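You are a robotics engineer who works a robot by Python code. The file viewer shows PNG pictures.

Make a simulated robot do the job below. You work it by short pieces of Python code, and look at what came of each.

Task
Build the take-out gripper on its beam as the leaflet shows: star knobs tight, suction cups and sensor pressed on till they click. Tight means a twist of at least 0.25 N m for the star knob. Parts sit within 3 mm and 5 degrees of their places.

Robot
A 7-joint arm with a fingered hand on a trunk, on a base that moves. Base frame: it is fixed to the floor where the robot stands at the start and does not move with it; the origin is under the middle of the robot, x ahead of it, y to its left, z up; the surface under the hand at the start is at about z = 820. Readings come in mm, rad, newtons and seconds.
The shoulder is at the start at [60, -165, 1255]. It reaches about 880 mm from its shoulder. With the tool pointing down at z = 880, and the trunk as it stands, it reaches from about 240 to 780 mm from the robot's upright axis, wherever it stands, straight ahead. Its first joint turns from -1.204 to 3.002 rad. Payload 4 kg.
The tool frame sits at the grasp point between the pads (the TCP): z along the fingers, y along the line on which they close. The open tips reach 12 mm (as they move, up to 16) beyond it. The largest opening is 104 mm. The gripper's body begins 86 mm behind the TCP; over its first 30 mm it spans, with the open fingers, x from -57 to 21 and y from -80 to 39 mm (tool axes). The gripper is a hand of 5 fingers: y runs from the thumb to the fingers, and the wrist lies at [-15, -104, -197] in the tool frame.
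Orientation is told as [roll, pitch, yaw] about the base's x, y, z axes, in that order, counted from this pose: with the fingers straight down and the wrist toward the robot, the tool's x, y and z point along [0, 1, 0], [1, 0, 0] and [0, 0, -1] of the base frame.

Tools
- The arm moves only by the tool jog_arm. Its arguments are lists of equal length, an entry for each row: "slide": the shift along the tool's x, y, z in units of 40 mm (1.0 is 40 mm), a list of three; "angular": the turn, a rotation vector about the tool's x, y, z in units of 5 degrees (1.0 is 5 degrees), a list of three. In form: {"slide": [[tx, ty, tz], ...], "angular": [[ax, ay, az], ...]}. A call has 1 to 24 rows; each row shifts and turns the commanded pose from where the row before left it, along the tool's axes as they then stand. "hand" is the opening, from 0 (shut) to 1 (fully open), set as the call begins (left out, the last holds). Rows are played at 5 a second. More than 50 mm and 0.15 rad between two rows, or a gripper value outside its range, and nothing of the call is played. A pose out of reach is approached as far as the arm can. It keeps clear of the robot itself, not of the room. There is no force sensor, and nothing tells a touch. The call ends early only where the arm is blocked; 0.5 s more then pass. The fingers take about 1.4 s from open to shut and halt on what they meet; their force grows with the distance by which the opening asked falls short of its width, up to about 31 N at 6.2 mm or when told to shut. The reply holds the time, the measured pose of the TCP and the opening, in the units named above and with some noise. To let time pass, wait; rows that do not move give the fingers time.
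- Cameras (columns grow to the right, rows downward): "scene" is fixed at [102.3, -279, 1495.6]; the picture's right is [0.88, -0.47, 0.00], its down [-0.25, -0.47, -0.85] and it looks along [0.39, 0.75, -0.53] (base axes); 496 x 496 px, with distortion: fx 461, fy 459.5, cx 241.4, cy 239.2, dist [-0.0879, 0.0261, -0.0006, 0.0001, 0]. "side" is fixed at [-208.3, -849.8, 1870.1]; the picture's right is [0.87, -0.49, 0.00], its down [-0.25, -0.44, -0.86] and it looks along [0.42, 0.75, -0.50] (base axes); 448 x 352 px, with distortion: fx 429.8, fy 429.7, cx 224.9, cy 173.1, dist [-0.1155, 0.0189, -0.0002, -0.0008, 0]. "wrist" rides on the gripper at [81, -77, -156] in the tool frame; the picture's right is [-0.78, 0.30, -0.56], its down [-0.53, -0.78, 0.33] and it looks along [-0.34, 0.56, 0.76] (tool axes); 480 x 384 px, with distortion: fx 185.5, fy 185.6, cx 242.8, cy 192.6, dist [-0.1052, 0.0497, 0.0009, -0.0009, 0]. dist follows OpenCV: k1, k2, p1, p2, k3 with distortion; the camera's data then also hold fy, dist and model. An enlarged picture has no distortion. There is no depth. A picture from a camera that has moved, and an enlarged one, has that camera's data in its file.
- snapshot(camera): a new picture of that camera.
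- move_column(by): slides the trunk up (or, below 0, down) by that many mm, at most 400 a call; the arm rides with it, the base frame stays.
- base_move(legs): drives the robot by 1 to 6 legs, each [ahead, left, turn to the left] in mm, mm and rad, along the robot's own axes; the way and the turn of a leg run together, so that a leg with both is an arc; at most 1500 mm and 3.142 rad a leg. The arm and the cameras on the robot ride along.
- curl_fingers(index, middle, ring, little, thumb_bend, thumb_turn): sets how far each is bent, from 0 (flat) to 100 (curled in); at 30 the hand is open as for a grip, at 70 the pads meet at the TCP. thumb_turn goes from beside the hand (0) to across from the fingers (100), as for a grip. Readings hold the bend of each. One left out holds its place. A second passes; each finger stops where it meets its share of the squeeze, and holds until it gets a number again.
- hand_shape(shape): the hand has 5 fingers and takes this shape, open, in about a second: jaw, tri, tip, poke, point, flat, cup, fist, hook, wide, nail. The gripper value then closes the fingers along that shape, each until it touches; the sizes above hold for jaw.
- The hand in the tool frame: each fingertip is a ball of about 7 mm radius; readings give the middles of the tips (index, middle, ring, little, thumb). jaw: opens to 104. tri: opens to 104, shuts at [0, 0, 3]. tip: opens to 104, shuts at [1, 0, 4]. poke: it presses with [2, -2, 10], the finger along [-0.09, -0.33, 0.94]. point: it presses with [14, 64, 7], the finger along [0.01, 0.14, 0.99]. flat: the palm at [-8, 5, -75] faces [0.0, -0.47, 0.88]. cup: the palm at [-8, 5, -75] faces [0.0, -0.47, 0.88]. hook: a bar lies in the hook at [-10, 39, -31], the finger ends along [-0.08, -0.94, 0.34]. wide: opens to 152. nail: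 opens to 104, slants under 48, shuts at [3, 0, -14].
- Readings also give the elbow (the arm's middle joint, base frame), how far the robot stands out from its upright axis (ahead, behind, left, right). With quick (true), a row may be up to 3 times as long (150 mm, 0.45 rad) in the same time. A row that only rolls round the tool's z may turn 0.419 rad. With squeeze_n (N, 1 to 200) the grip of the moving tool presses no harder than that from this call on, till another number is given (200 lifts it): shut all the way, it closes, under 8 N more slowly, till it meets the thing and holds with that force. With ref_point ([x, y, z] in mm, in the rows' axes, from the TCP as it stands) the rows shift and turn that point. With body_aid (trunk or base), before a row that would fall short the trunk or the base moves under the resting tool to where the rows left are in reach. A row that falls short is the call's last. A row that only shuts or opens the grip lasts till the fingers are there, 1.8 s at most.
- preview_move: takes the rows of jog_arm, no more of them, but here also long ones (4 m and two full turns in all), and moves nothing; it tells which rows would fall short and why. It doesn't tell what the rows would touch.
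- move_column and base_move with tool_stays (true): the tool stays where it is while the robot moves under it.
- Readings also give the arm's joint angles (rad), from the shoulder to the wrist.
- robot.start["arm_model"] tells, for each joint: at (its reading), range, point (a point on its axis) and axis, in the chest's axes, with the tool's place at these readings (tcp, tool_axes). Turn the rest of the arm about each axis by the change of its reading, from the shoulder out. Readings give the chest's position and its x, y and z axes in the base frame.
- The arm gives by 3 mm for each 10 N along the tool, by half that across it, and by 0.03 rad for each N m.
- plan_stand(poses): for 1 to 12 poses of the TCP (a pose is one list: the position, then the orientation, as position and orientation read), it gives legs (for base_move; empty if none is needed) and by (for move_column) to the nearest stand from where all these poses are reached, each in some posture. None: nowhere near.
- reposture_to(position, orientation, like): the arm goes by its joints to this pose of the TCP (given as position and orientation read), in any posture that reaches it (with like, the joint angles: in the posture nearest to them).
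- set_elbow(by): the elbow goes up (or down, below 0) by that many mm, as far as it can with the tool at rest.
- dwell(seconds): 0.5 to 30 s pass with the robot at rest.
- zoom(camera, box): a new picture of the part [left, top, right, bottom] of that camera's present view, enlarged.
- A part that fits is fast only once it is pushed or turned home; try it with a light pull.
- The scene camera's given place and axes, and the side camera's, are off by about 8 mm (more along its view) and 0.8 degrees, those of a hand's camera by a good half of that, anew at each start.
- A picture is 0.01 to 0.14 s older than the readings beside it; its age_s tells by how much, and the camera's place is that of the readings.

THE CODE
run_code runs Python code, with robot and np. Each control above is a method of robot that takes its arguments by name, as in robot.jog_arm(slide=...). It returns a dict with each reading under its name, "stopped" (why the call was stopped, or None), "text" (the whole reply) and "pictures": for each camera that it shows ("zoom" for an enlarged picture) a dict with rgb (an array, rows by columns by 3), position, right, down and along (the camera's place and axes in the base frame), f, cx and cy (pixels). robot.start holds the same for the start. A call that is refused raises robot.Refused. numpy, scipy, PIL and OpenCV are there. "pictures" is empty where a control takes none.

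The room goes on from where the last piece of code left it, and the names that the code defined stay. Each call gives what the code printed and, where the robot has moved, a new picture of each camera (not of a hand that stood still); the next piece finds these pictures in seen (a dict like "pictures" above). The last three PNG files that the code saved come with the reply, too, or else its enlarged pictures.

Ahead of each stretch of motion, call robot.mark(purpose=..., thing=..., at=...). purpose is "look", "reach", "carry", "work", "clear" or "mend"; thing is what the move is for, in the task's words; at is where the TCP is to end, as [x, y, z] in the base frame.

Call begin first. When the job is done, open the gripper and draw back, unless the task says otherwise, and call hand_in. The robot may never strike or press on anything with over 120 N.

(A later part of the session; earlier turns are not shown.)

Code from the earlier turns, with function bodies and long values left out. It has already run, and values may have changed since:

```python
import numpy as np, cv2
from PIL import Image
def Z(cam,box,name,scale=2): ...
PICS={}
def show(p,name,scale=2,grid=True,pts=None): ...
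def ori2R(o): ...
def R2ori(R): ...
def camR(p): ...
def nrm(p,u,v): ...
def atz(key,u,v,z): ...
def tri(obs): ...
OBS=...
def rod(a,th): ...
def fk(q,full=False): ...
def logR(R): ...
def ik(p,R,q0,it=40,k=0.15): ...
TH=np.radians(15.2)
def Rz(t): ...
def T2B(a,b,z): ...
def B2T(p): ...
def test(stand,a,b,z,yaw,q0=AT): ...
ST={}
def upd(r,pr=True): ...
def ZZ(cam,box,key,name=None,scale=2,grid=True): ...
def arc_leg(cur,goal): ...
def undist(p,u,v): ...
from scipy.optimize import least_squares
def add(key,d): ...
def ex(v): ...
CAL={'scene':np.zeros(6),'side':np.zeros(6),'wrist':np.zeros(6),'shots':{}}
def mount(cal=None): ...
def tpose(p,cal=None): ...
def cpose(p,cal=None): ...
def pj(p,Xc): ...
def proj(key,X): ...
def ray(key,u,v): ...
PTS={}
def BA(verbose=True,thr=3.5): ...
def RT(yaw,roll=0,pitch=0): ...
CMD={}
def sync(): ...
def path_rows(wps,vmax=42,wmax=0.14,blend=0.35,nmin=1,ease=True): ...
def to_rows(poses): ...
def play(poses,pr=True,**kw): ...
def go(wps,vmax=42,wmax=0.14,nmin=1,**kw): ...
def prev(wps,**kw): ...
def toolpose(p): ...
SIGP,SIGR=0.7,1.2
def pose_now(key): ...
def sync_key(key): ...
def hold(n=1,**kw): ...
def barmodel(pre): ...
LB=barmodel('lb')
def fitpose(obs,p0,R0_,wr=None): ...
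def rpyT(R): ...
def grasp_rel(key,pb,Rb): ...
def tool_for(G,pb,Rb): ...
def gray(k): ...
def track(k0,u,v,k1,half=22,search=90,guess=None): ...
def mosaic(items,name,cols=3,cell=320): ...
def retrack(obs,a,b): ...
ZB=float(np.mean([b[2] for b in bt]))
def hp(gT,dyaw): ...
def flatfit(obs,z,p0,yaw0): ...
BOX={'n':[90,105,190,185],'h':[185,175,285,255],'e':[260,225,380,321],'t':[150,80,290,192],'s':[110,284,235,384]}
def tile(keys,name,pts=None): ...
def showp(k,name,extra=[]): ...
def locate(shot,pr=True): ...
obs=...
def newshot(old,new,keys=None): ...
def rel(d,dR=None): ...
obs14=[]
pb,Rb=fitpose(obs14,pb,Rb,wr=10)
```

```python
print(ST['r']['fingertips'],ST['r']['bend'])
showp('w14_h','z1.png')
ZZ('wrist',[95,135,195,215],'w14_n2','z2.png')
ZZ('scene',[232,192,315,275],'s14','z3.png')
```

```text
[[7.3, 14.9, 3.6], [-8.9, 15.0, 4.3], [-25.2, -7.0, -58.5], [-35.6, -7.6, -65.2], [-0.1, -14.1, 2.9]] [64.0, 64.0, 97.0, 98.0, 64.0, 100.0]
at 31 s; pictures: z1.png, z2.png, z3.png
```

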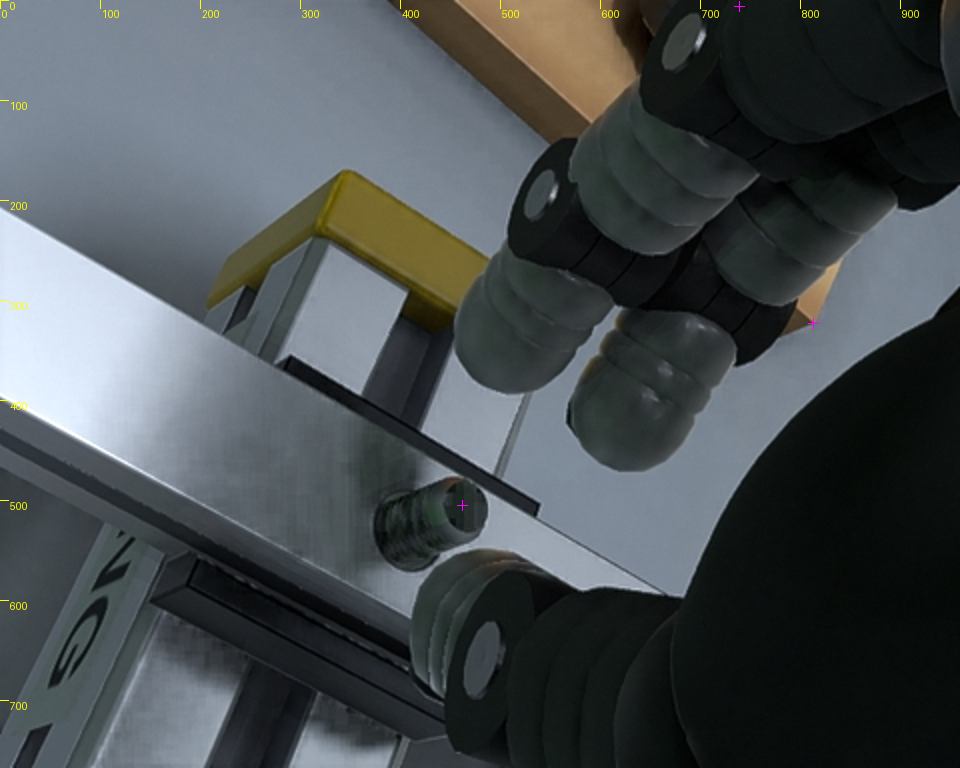

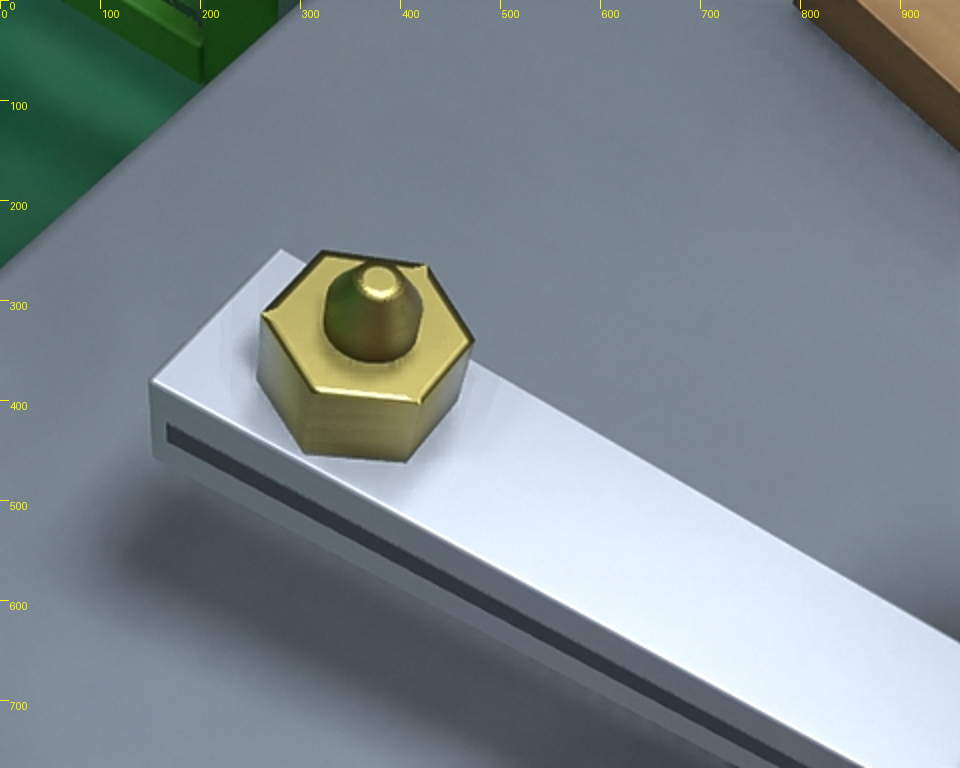

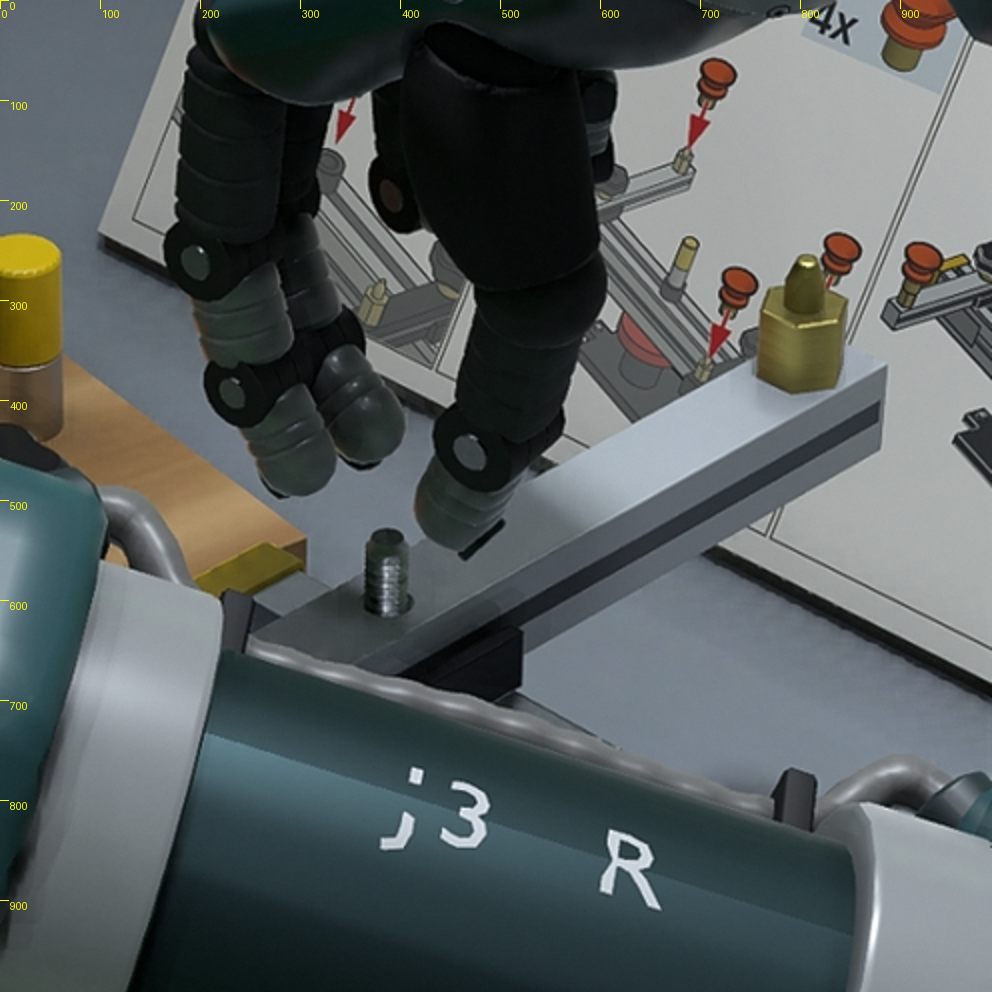

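```python
add('w14_h',{'studL':(465,505)});locate(PICS['w14_h']['shot'])
obs=[('w14_n2',LB['lb_near'],379,279),('w14_n2',LB['lbC2'],149,382),('w14_n2',LB['lbC1'],282,249),('w14_e',LB['lb_far'],392,331),('s14',LB['lb_far'],807,260),('s14',LB['lbC4'],886,368)]
pb,Rb=fitpose(obs,T2B(638,289,938),Rz(TH));print(B2T(pb),rpyT(Rb),'bottom',B2T(pb-19.3*Rb[:,2]),'beam top',ZB)
PTS['nipL_near']=pb+Rb@LB['lb_near'];PTS['nipL_far']=pb+Rb@LB['lb_far'];print(B2T(PTS['nipL_near']),B2T(PTS['nipL_far']))
add('w14_n2',{'nipL_near':(379,279)});add('w14_e',{'nipL_far':(392,331)});add('s14',{'nipL_far':(807,260)})
for k in PTS:
    if k.startswith('sb'):print(k,B2T(PTS[k]))
SB=barmodel('sb');d=B2T(PTS['sb_far']-PTS['sb_near']);print(np.degrees(np.arctan2(d[1],d[0])))
CMDsave=dict(CMD)
prev([(T2B(640,285,1015),RT(90.3)),(T2B(720,-40,1010),RT(90.3)),(T2B(730.7,-67,930),RT(90.3)),(T2B(730.7,-67,834),RT(90.3))])
```

```text
shot 17 [-0.6 -0.1 -1.1 -0.  -0.4  1.2] res {'studL': [-1.7, -0.2], 'sock': [1.4, -0.4], 'knobA': [0.4, -0.5], 'cup1': [0.3, 0.5], 'cup2': [0.3, -0.8], 'cup3': [1.2, -0.8], 'cup4': [1.0, -0.1], 'trayC3': [-0.7, -0.5], 'trayC4': [-1.6, 1.0], 'lf2': [-0.5, 1.4]}
res px [ 1.5  1.4  2.1 -1.6 -3.8  0.  -2.8  1.   0.4  1.4  0.1 -4.7] sd [0.2 0.1 0.3 6.5 4.2 2. ]
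[638.  288.9 937.8] [-0.3  0.2  0.8] bottom [638.  288.8 918.5] beam top 917.5916793647467
[523.2 287.  963. ] [752.6 290.3 962.3]
sb_hole [730.7 -67.1 837.6]
sb_near [655.3 -67.7 862.6]
sb_far [805.3 -66.6 862.6]
sb_c1 [640.7 -58.1 818.4]
sbC1 [640.7 -58.  837.5]
sbC2 [641.  -77.7 837.6]
sbC2b [641.  -77.7 818.4]
sbC4 [820.3 -76.3 837.6]
0.40143010056108913
15 every row is in reach
fingertips at the last pose, as now bent (base frame): [[710.0, 140.0, 831.0], [726.0, 144.0, 831.0], [748.0, 126.0, 893.0], [759.0, 128.0, 899.0], [726.0, 111.0, 832.0]]
at 31 s; pictures: scene, wrist, side
```

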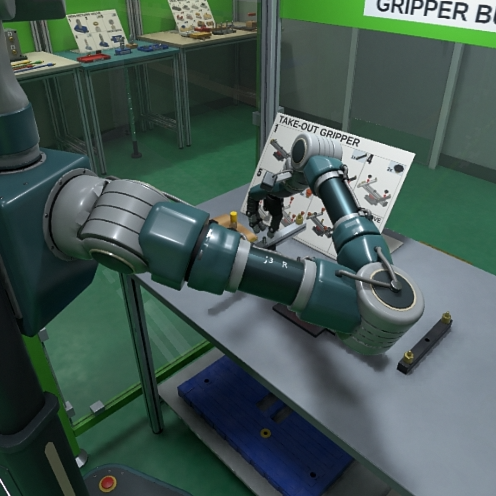

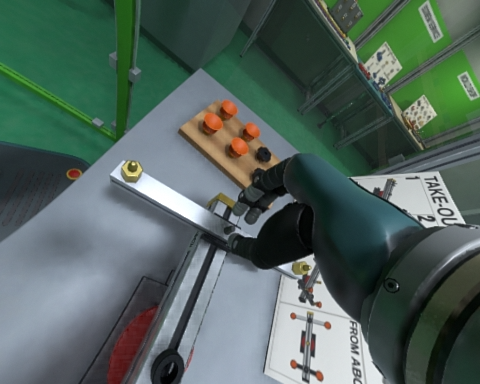

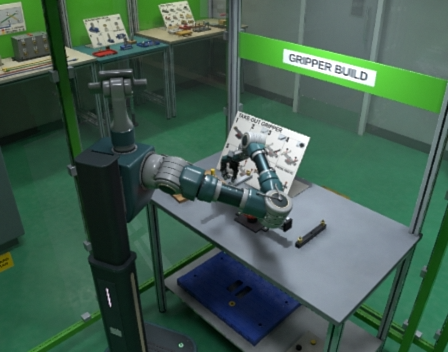

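```python
GONE=('lb',)
robot.mark(purpose='reach',thing='short bar',at=T2B(730.7,-67.1,834.5).tolist())
sync_key('w14_h')
r=go([(T2B(645,255,995),RT(90.3),25),(T2B(715,10,985),RT(90.3)),(T2B(730.7,-64,925),RT(90.4)),(T2B(730.7,-67.1,880),RT(90.4),25)],hand=0.4)
print(r['fingertips'],B2T(r['elbow']))
ZZ('wrist',[100,70,340,262],'w15_a');showp('w15_a','z1.png')
ZZ('wrist',[130,160,290,288],'w15_b');showp('w15_b','z2.png')
```

```text
t=34.4 stop=None T=[731.4, -68.1, 882.2] rpy=[-0.17, 0.29, 90.34] w=40.7 q=[0.325, 1.531, -0.613, 1.026, 2.33, -1.421, -1.824] chestz=1184.2
   rows 13 err [ 0.7 -1.   2.2] [-0.3 -0.2 -0.1]
[[7.9, 26.9, 3.8], [-8.4, 28.1, 4.0], [-25.7, -7.6, -55.4], [-35.9, -8.9, -61.7], [-0.9, -27.7, 3.3]] [ 437.8 -114.3 1168.5]
at 34 s; pictures: scene, wrist, side, z1.png, z2.png
```

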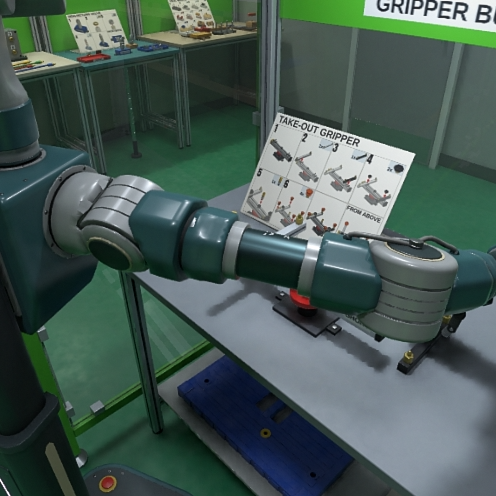

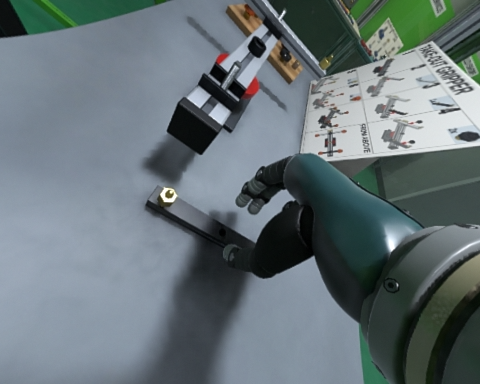

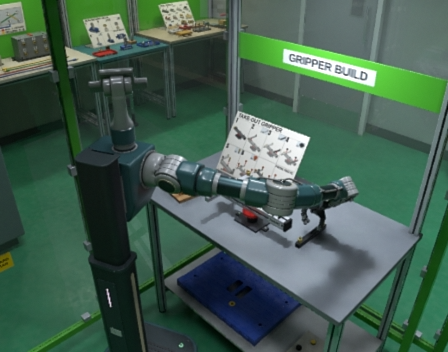

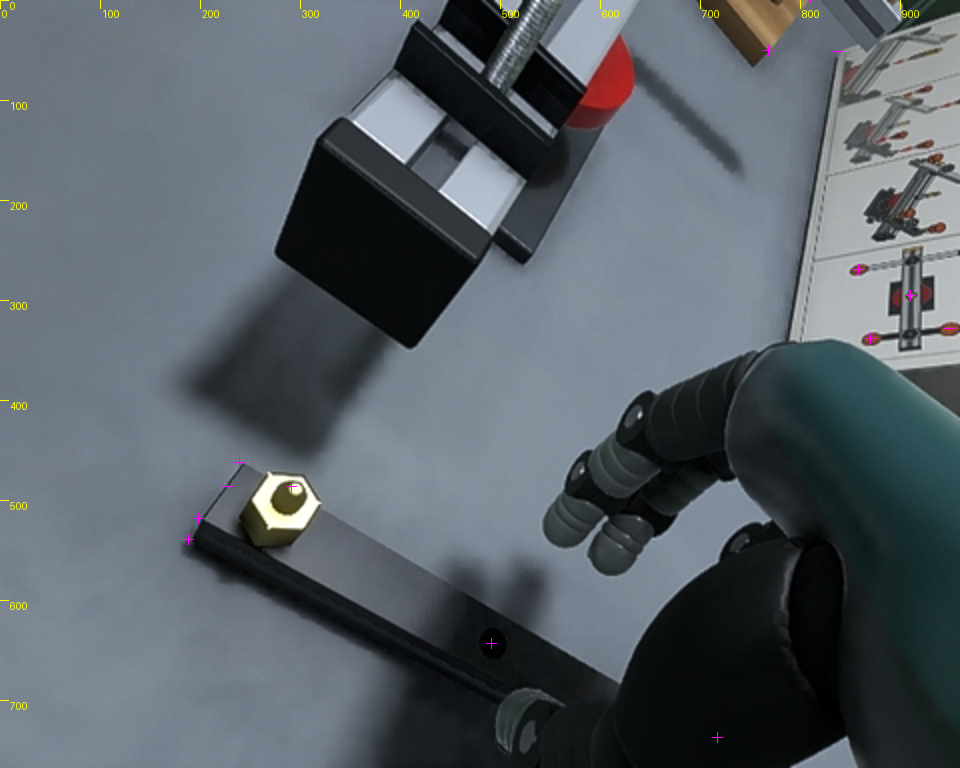

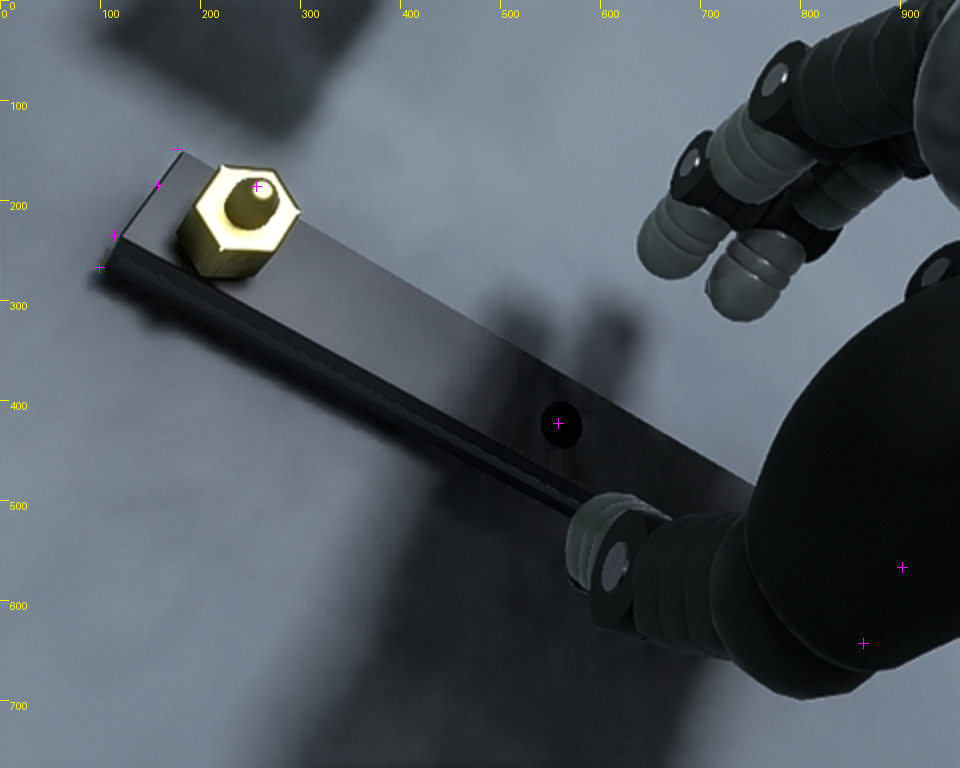

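```python
ZZ('wrist',[180,25,300,121],'w15_s');showp('w15_s','z1.png')
add('w15_b',{'sb_hole':(562,424),'sb_near':(262,189),'sbC1':(183,152),'sbC2':(121,235)})
add('w15_a',{'lf2':(858,270),'lf5':(911,296),'lf3':(950,329),'lf4':(871,339)})
locate(PICS['w15_b']['shot']);print(pose_now('w15_b'))
sync_key('w15_b')
r=go([(T2B(730.7,-67.1,835),RT(90.4))],vmax=22)
r=hold(3,hand=0,squeeze_n=16);print(r['fingertips'],r['bend'])
ZZ('wrist',[130,140,290,268],'w16_b');showp('w16_b','z2.png')
```

```text
shot 18 [-0.7 -0.7  0.3 -0.1  0.1 -0.2] res {'sb_hole': [0.5, 0.2], 'sb_near': [-0.2, -1.0], 'lf2': [0.8, 0.1], 'lf3': [-0.2, 0.2], 'lf4': [0.4, 0.3], 'lf5': [-0.4, -0.0], 'sbC1': [-0.5, -0.9], 'sbC2': [-0.3, 1.5]}
(array([730.3, -68.3, 882.1]), array([-0.1,  0.3, 90.4]))
t=35.6 stop=None T=[732.1, -66.8, 835.5] rpy=[0.23, 0.0, 90.28] w=40.7 q=[0.325, 1.428, -0.614, 0.942, 2.274, -1.408, -1.873] chestz=1184.2
   rows 4 err [1.4 0.3 0.5] [-0.   0.2 -0.1]
t=37.8 stop=None T=[732.2, -66.8, 835.6] rpy=[0.23, 0.0, 90.4] w=15.1 q=[0.325, 1.429, -0.614, 0.942, 2.274, -1.407, -1.873] chestz=1184.2
   rows 3 err [1.5 0.3 0.6] [-0.   0.2 -0. ]
[[8.5, 12.6, 3.4], [-8.9, 13.9, 2.6], [-25.7, -6.8, -62.6], [-36.7, -7.8, -68.1], [0.3, -16.0, 2.9]] [65.0, 65.0, 100.0, 100.0, 63.0, 100.0]
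at 38 s; pictures: scene, wrist, side, z1.png, z2.png
```

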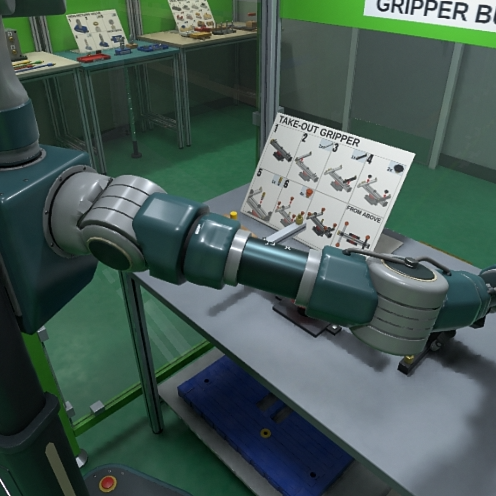

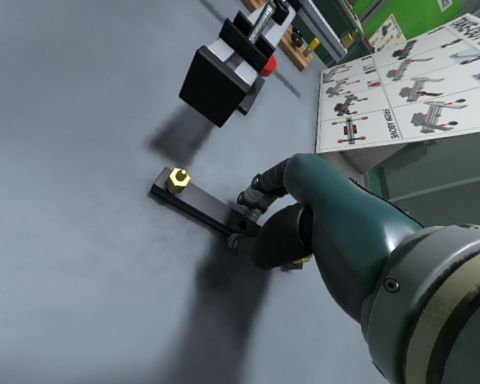

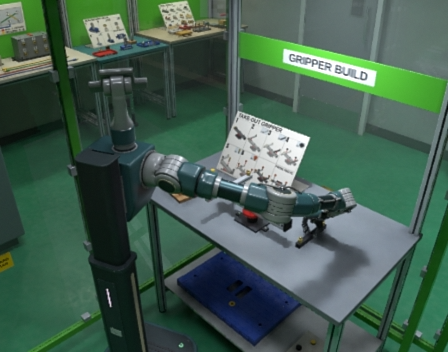

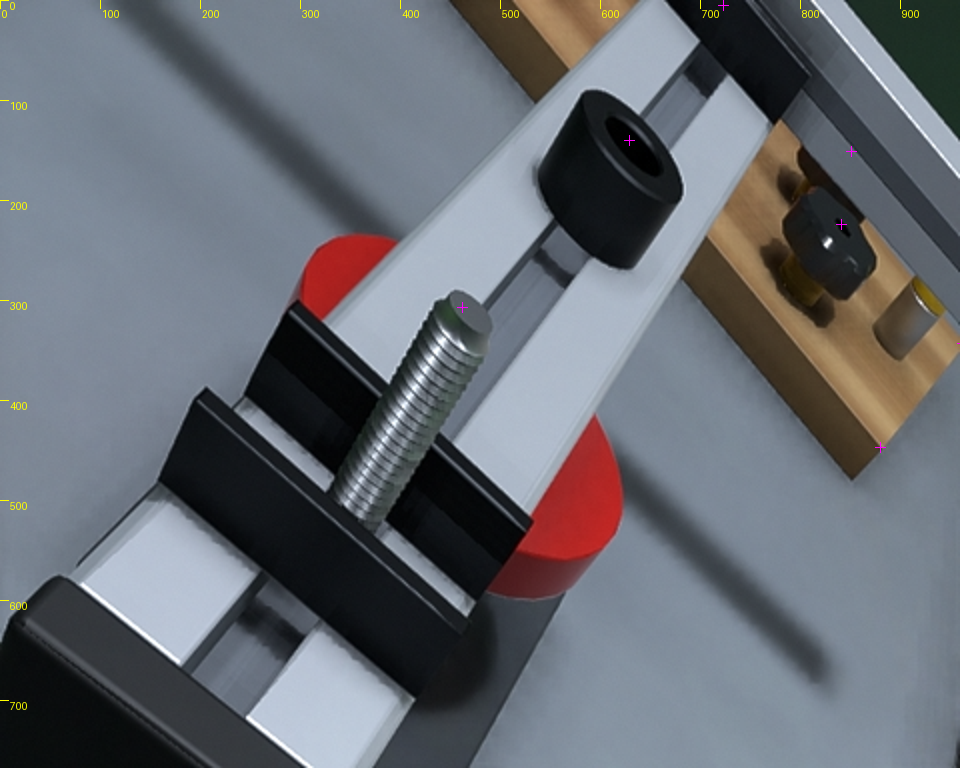

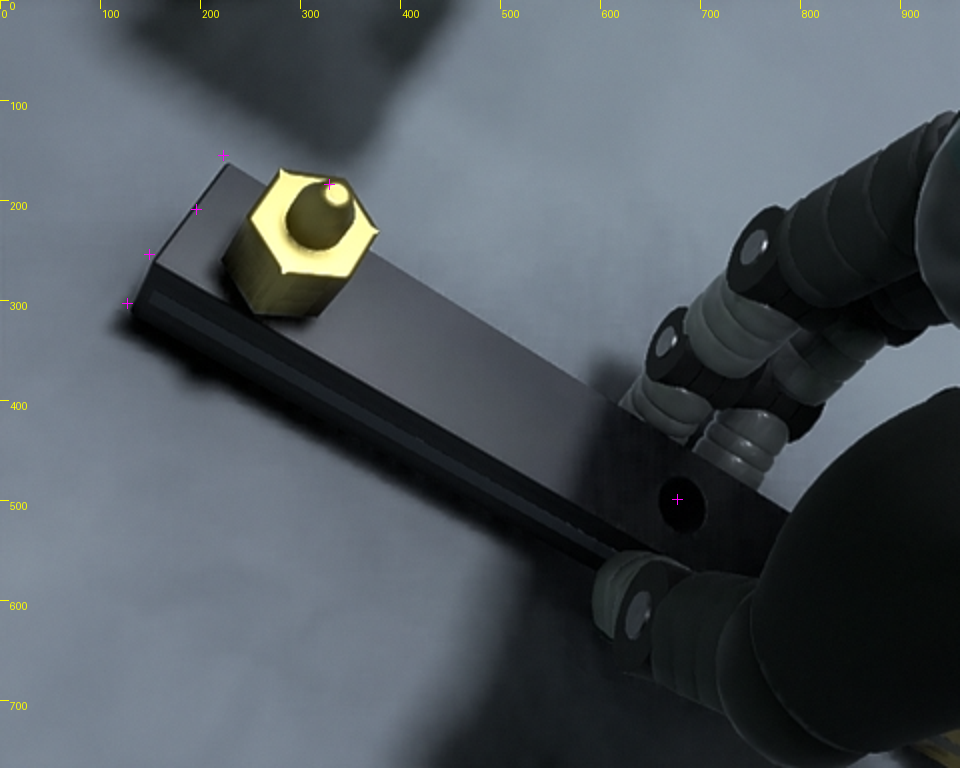

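```python
add('w15_s',{'studS':(470,311),'sock':(635,145),'knobB':(843,227),'trayC2':(882,449)})
sd=BA(verbose=False);print(B2T(PTS['studS']),sd['studS'],B2T(PTS['sock']),CAL['wrist'])
SB=barmodel('sb');sS=B2T(PTS['studS'])
robot.mark(purpose='carry',thing='short bar',at=T2B(sS[0],sS[1],942).tolist())
r=go([(T2B(728,-66,875),RT(90.4),20),(T2B(690,-50,965),RT(90.4),32),(T2B(650,5,981),RT(90.3),28),(T2B(sS[0]+0.3,sS[1]-0.3,976),RT(90.3),16)])
print(r['fingertips'])
BOX={'n':[125,125,225,205],'h':[185,175,285,255],'e':[260,225,380,321],'t':[200,80,320,176]}
for k,b in BOX.items(): ZZ('wrist',b,'w17_'+k)
GONE=('lb','sb')
showp('w17_n','z1.png');showp('w17_h','z2.png',[PTS['studS']-[0,0,z] for z in (10,20,30)]);showp('w17_t','z3.png')
```

```text
[639.1  28.9 951.7] [0.4 0.4 0.8] [638.4 158.8 931.9] [-2.8 -1.1  3.5  8.  -3.1  5.3]
t=40.9 stop=None T=[640.4, 28.4, 975.6] rpy=[0.11, 0.0, 90.28] w=14.5 q=[0.565, 1.972, -0.956, 1.737, 2.571, -1.117, -1.618] chestz=1186.1
   rows 11 err [ 1.  -0.2 -0.4] [-0.   0.1 -0. ]
[[8.5, 12.6, 3.4], [-8.9, 13.9, 2.6], [-24.6, -3.8, -65.3], [-36.6, -5.3, -71.0], [0.3, -16.0, 2.9]]
at 41 s; pictures: scene, wrist, side, z1.png, z2.png, z3.png
```

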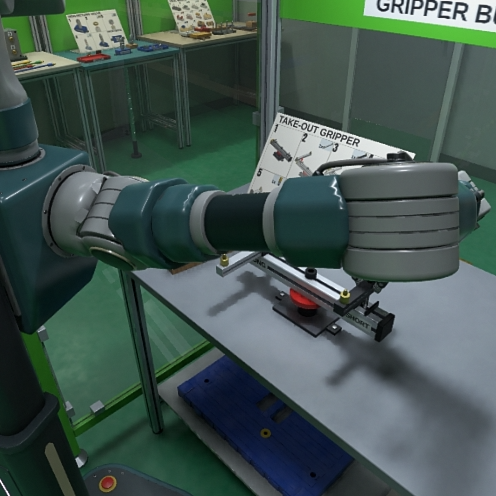

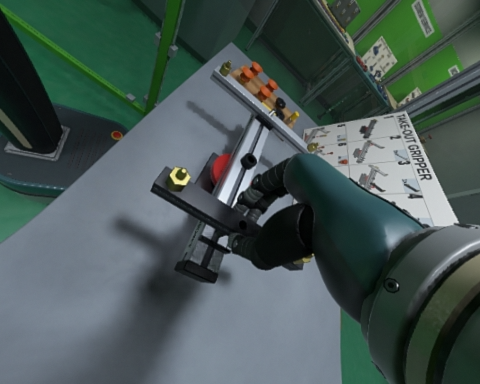

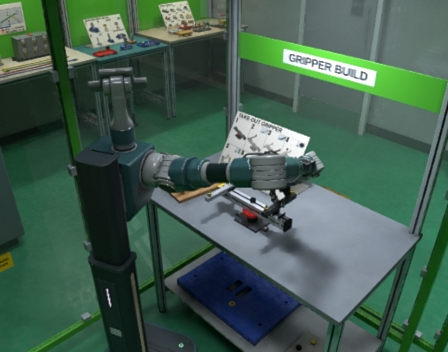

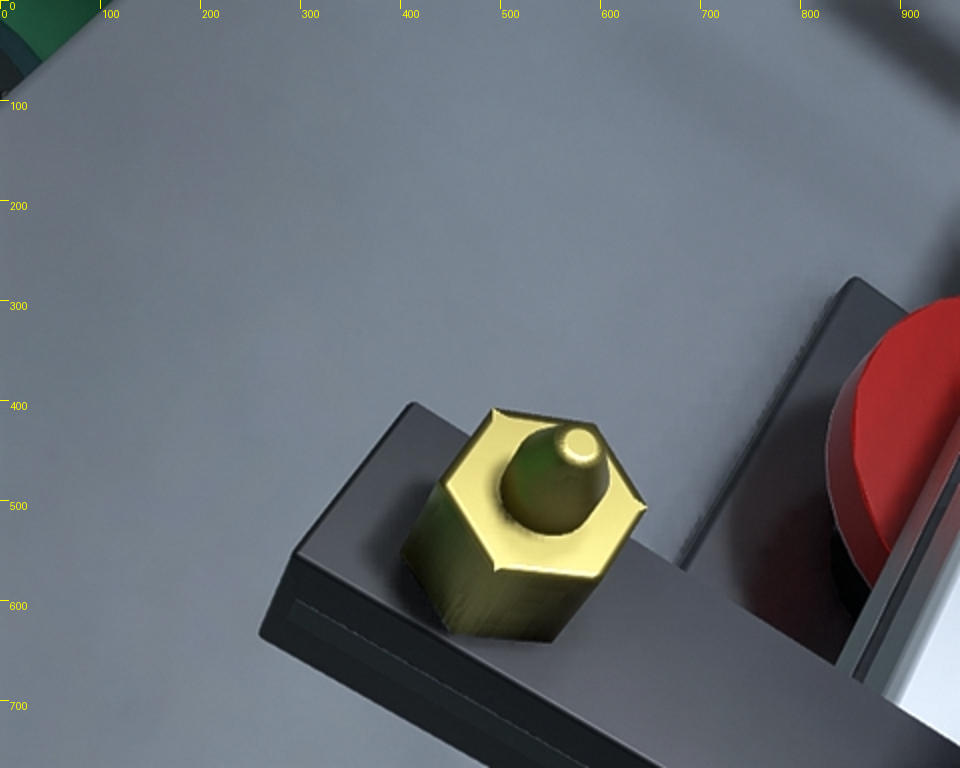

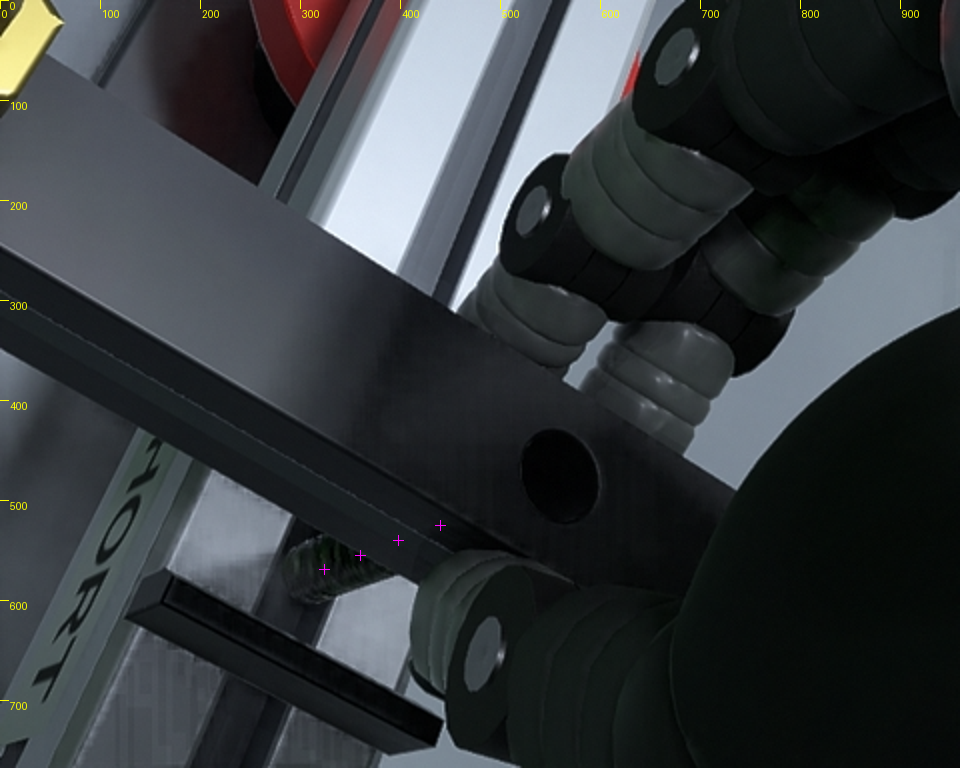

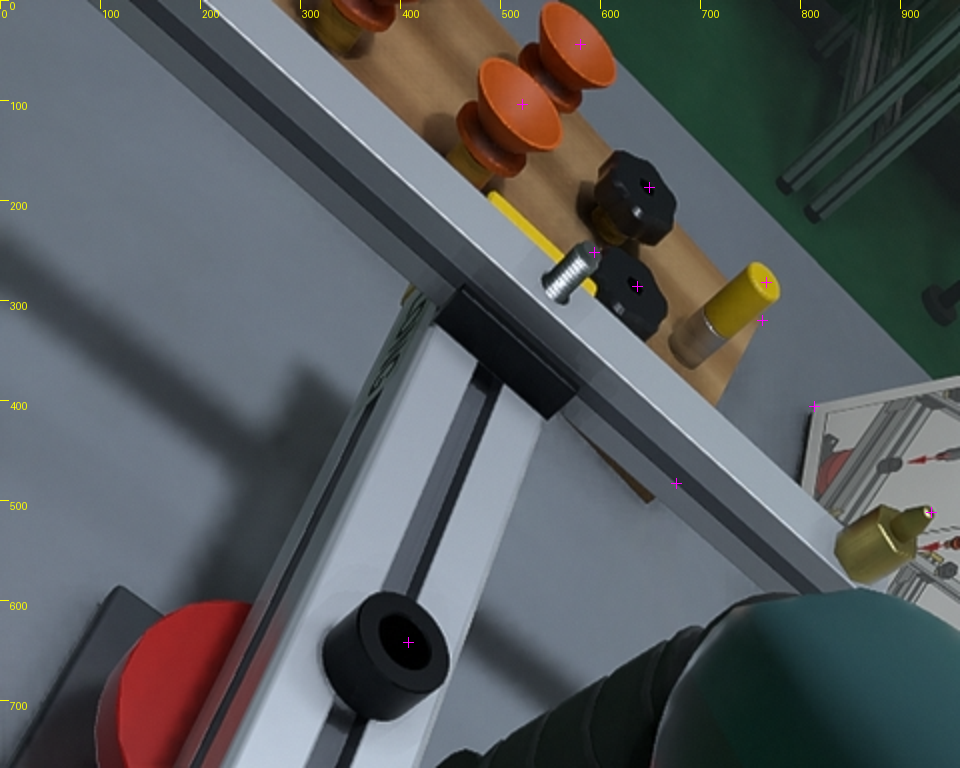

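```python
add('w17_t',{'sock':(405,641),'studL':(591,251),'knobA':(646,186),'knobB':(634,284),'sens':(764,282),'cup4':(520,104),'cup3':(578,44),'leafBL':(812,406),'nipL_far':(929,513)})
locate(PICS['w17_t']['shot'])
obs=[('w17_n',SB['sb_near'],578,443),('w17_n',SB['sbC1'],413,402),('w17_n',SB['sbC2'],295,553),('w17_n',SB['sbC2b'],259,635),('w17_h',SB['sb_hole'],560,476)]
pb,Rb=fitpose(obs,T2B(639,29,978),Rz(TH));print(B2T(pb),rpyT(Rb),'bottom',B2T(pb-19.3*Rb[:,2]),'stud',B2T(PTS['studS']),pose_now('w17_h'))
ZZ('scene',[325,255,408,338],'s17');showp('s17','z1.png',[pb,pb+Rb@SB['sb_near'],pb+Rb@SB['sbC2'],pb+Rb@SB['sbC2b']])
ZZ('scene',[200,225,283,308],'s17b');showp('s17b','z2.png')
showp('w17_e','z3.png',[pb+Rb@SB['sb_far'],pb+Rb@SB['sbC4']])
```

```text
shot 21 [ 0.5  0.2  0.2  0.5 -0.5 -0.9] res {'studL': [0.1, 0.6], 'sock': [-0.1, 0.1], 'knobA': [0.5, 1.0], 'knobB': [0.5, 1.3], 'sens': [-0.3, -0.6], 'cup3': [0.2, -0.3], 'cup4': [0.1, -0.3], 'leafBL': [-0.1, -0.2], 'nipL_far': [0.0, -1.2]}
res px [ 0.4 -0.3 -0.7  0.5 -0.3  0.3  0.6 -0.7  0.   0.2] sd [0.1 0.2 0.3 5.1 3.9 2.7]
[638.7  28.6 978.6] [-0.7 -0.8 -0.2] bottom [638.9  28.4 959.3] stud [639.1  28.9 951.7] (array([639.8,  29.1, 975.5]), array([ 0.1, -0.1, 90.3]))
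at 41 s; pictures: z1.png, z2.png, z3.png
```

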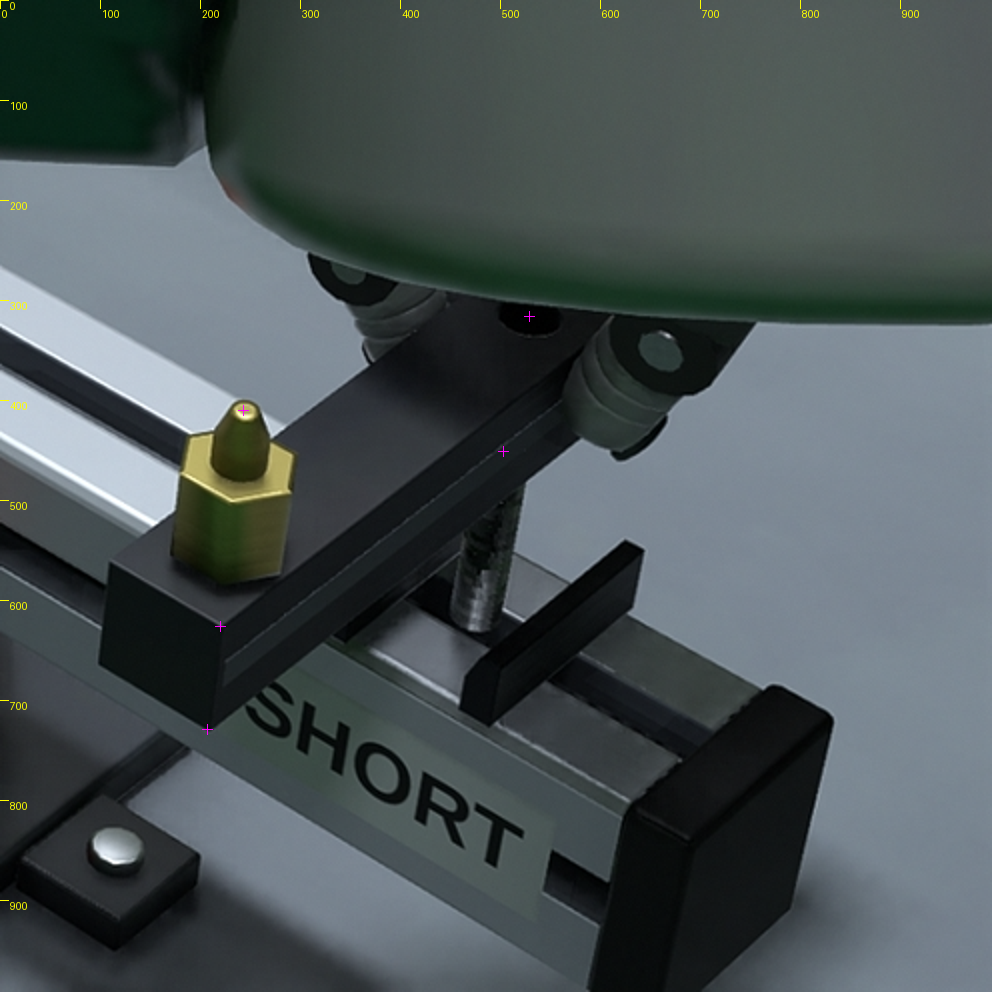

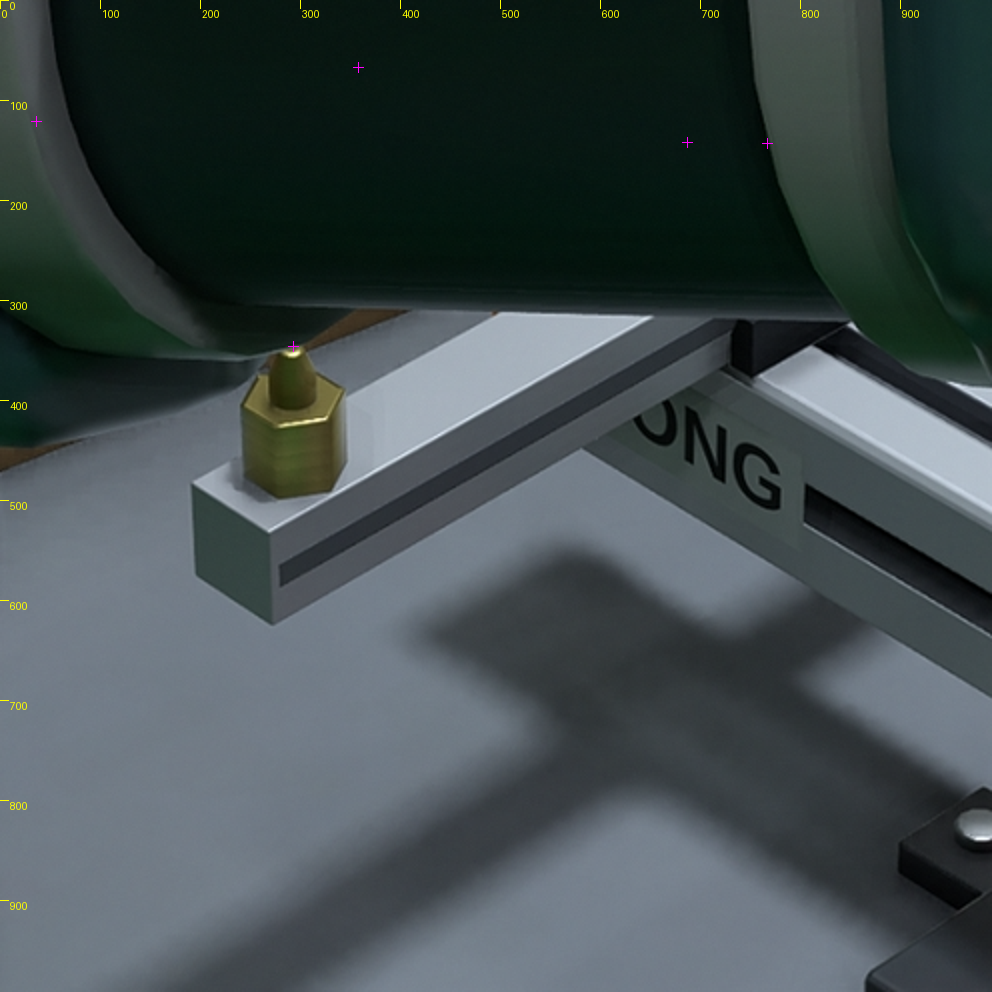

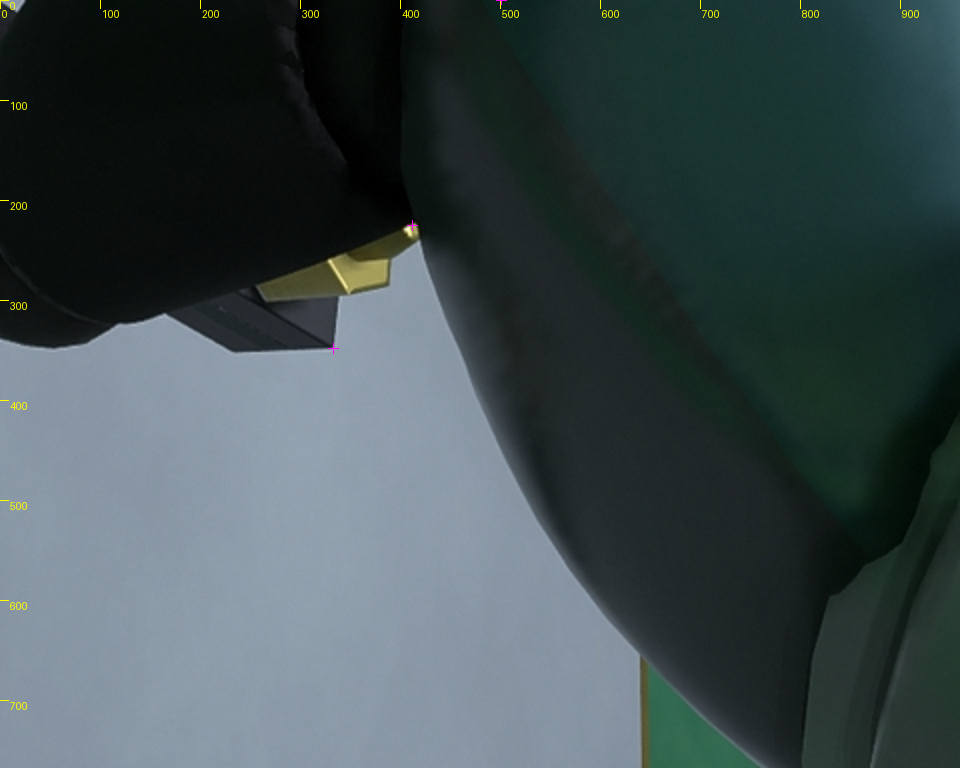

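```python
add('s17b',{'nipL_near':(291,352)})
dR=Rz(np.radians(0.5))
r=go([rel([0.2,0.4,-5],dR)+(5,),rel([0.2,0.4,-33],dR)+(8,)]);print(r['fingertips'])
ZZ('wrist',[125,140,285,268],'w18_a');showp('w18_a','z1.png')
ZZ('scene',[325,265,408,348],'s18');showp('s18','z2.png')
```

```text
t=42.5 stop=None T=[639.3, 29.9, 944.4] rpy=[0.29, 0.0, 90.8] w=14.4 q=[0.56, 1.925, -1.011, 1.73, 2.552, -1.065, -1.655] chestz=1186.2
   rows 6 err [-0.3  0.9  1.4] [-0.   0.3 -0. ]
[[8.5, 12.6, 3.4], [-8.1, 12.8, 3.5], [-24.6, -3.8, -65.3], [-36.6, -5.3, -71.0], [0.3, -16.0, 2.9]]
at 43 s; pictures: scene, wrist, side, z1.png, z2.png
```

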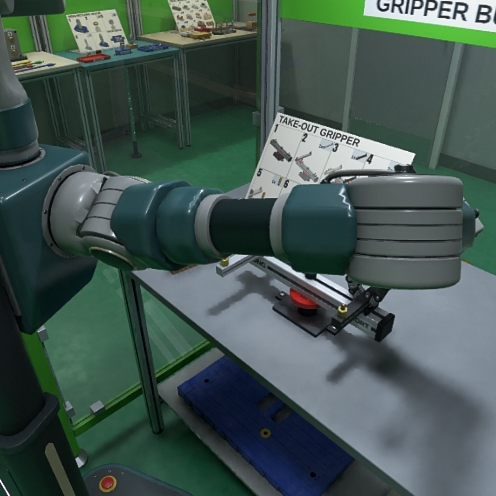

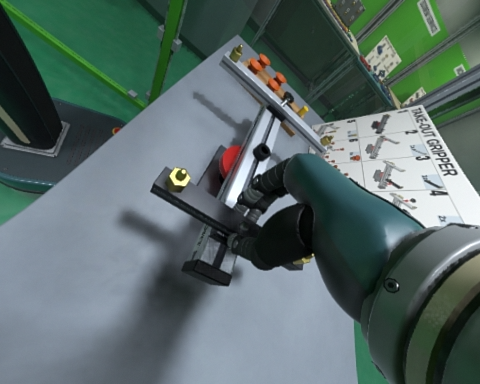

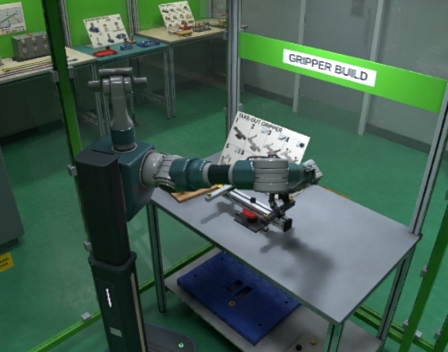

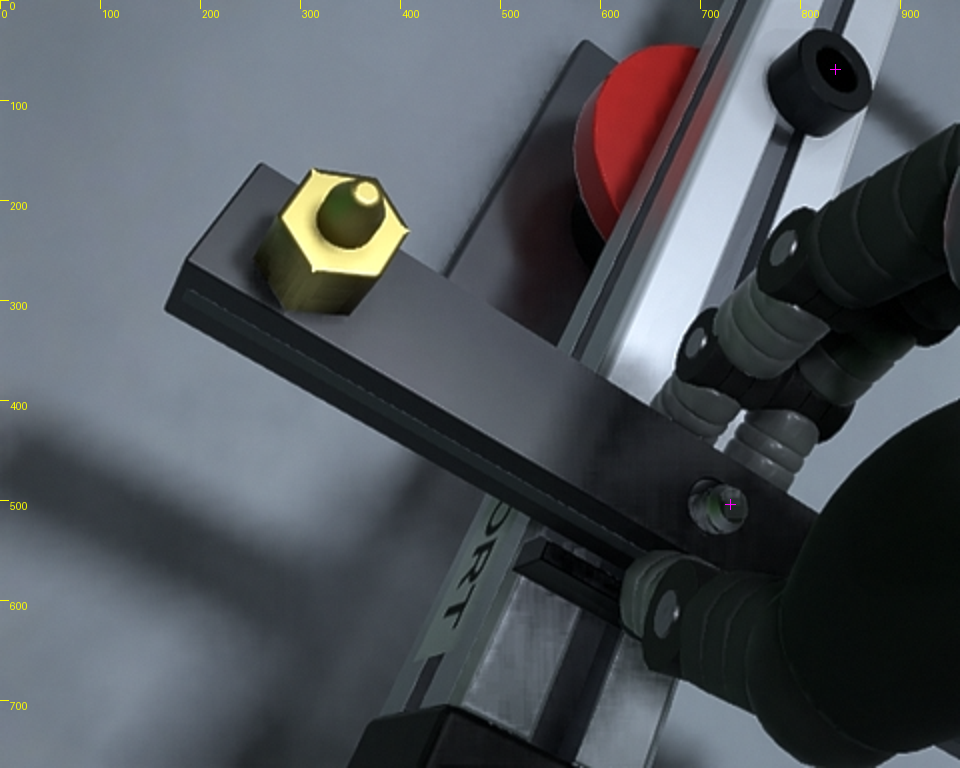

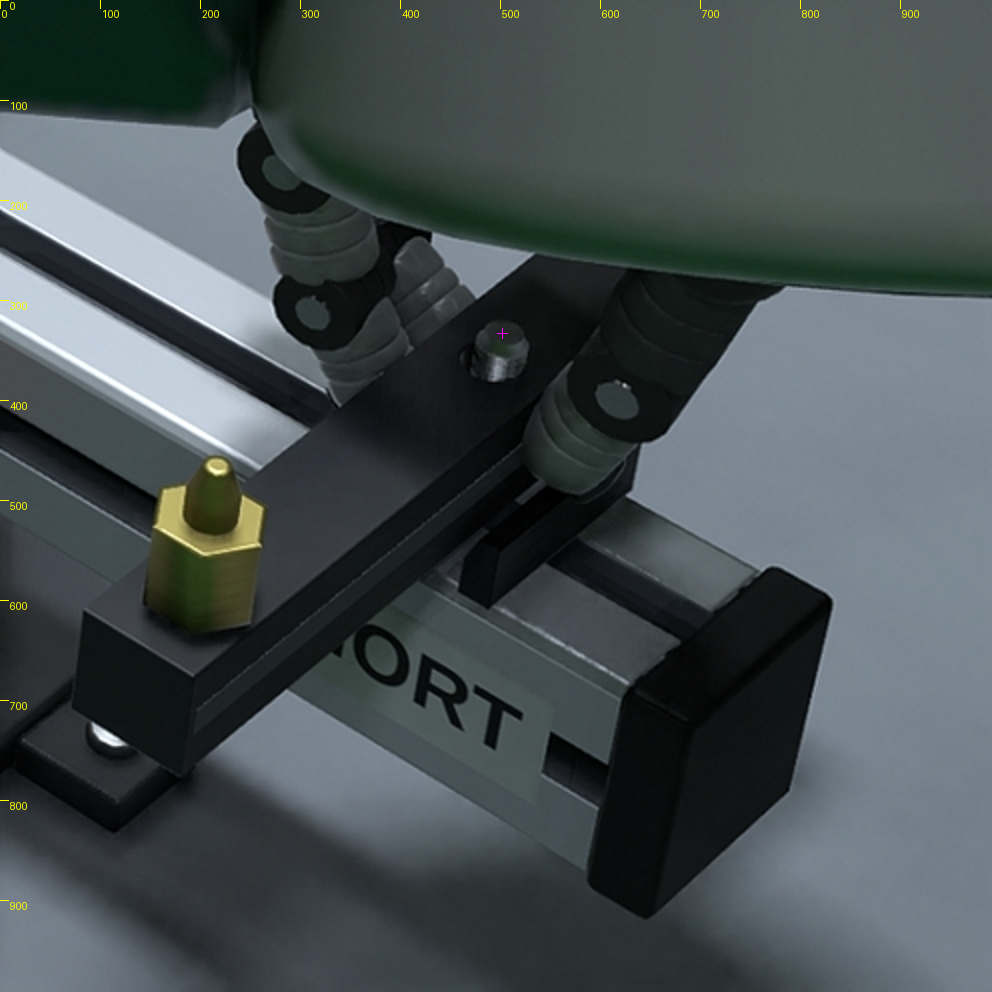

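```python
robot.mark(purpose='clear',thing='short bar',at=T2B(639,40,990).tolist())
r=hold(2,hand=0.34);print(r['fingertips'])
ZZ('wrist',[125,140,285,268],'w19_a');showp('w19_a','z1.png')
ZZ('scene',[325,265,408,348],'s19');showp('s19','z2.png')
def ortho(key,c,z=None,half=30,res=8,R=None):
    # view of the horizontal plane through c; right=+a, up=+b
    n=int(2*half*res);g=(np.arange(n)-n/2+0.5)/res;A,B=np.meshgrid(g,-g)
    X=np.array(c,float)+(np.stack([A.ravel(),B.ravel(),0*A.ravel()],1)@(Rz(TH) if R is None else R).T)
    if z is not None:X[:,2]=z
    uv=proj(key,X).reshape(n,n,2).astype(np.float32)
    return cv2.remap(gray(key),uv[...,0],uv[...,1],cv2.INTER_LINEAR)
def grid_ortho(ims,name,res=8,circles=(),gamma=0.6,cols=None):
    out=[]
    for im in ims:
        im=(255*(im/255.)**gamma).astype(np.uint8).copy();n=im.shape[0];c=n//2
        for rr in circles: cv2.circle(im,(c,c),int(rr*res),(255,0,255),1,cv2.LINE_AA)
        cv2.line(im,(c-6,c),(c+6,c),(0,255,0),1);cv2.line(im,(c,c-6),(c,c+6),(0,255,0),1);out.append(im)
    cols=cols or len(out)
    while len(out)%cols: out.append(0*out[0])
    Image.fromarray(np.vstack([np.hstack(out[i:i+cols]) for i in range(0,len(out),cols)])).save(name)
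grid_ortho([ortho('w1_T',PTS['knobB']),ortho('w4_c',PTS['knobA']),ortho('w2_bar',PTS['knobA']),ortho('w2_tray',PTS['cup1'])],'z3.png',circles=(17,20),cols=2)
```

```text
t=44.3 stop=None T=[639.1, 28.8, 943.1] rpy=[0.29, 0.0, 90.8] w=33.9 q=[0.56, 1.925, -1.016, 1.73, 2.552, -1.063, -1.658] chestz=1186.1
   rows 2 err [-0.5 -0.2  0.1] [-0.   0.3 -0. ]
[[7.8, 24.7, 3.9], [-8.9, 25.4, 3.7], [-25.5, -7.0, -56.8], [-36.1, -8.7, -60.7], [0.2, -25.9, 2.8]]
at 44 s; pictures: scene, wrist, side, z1.png, z2.png, z3.png
```

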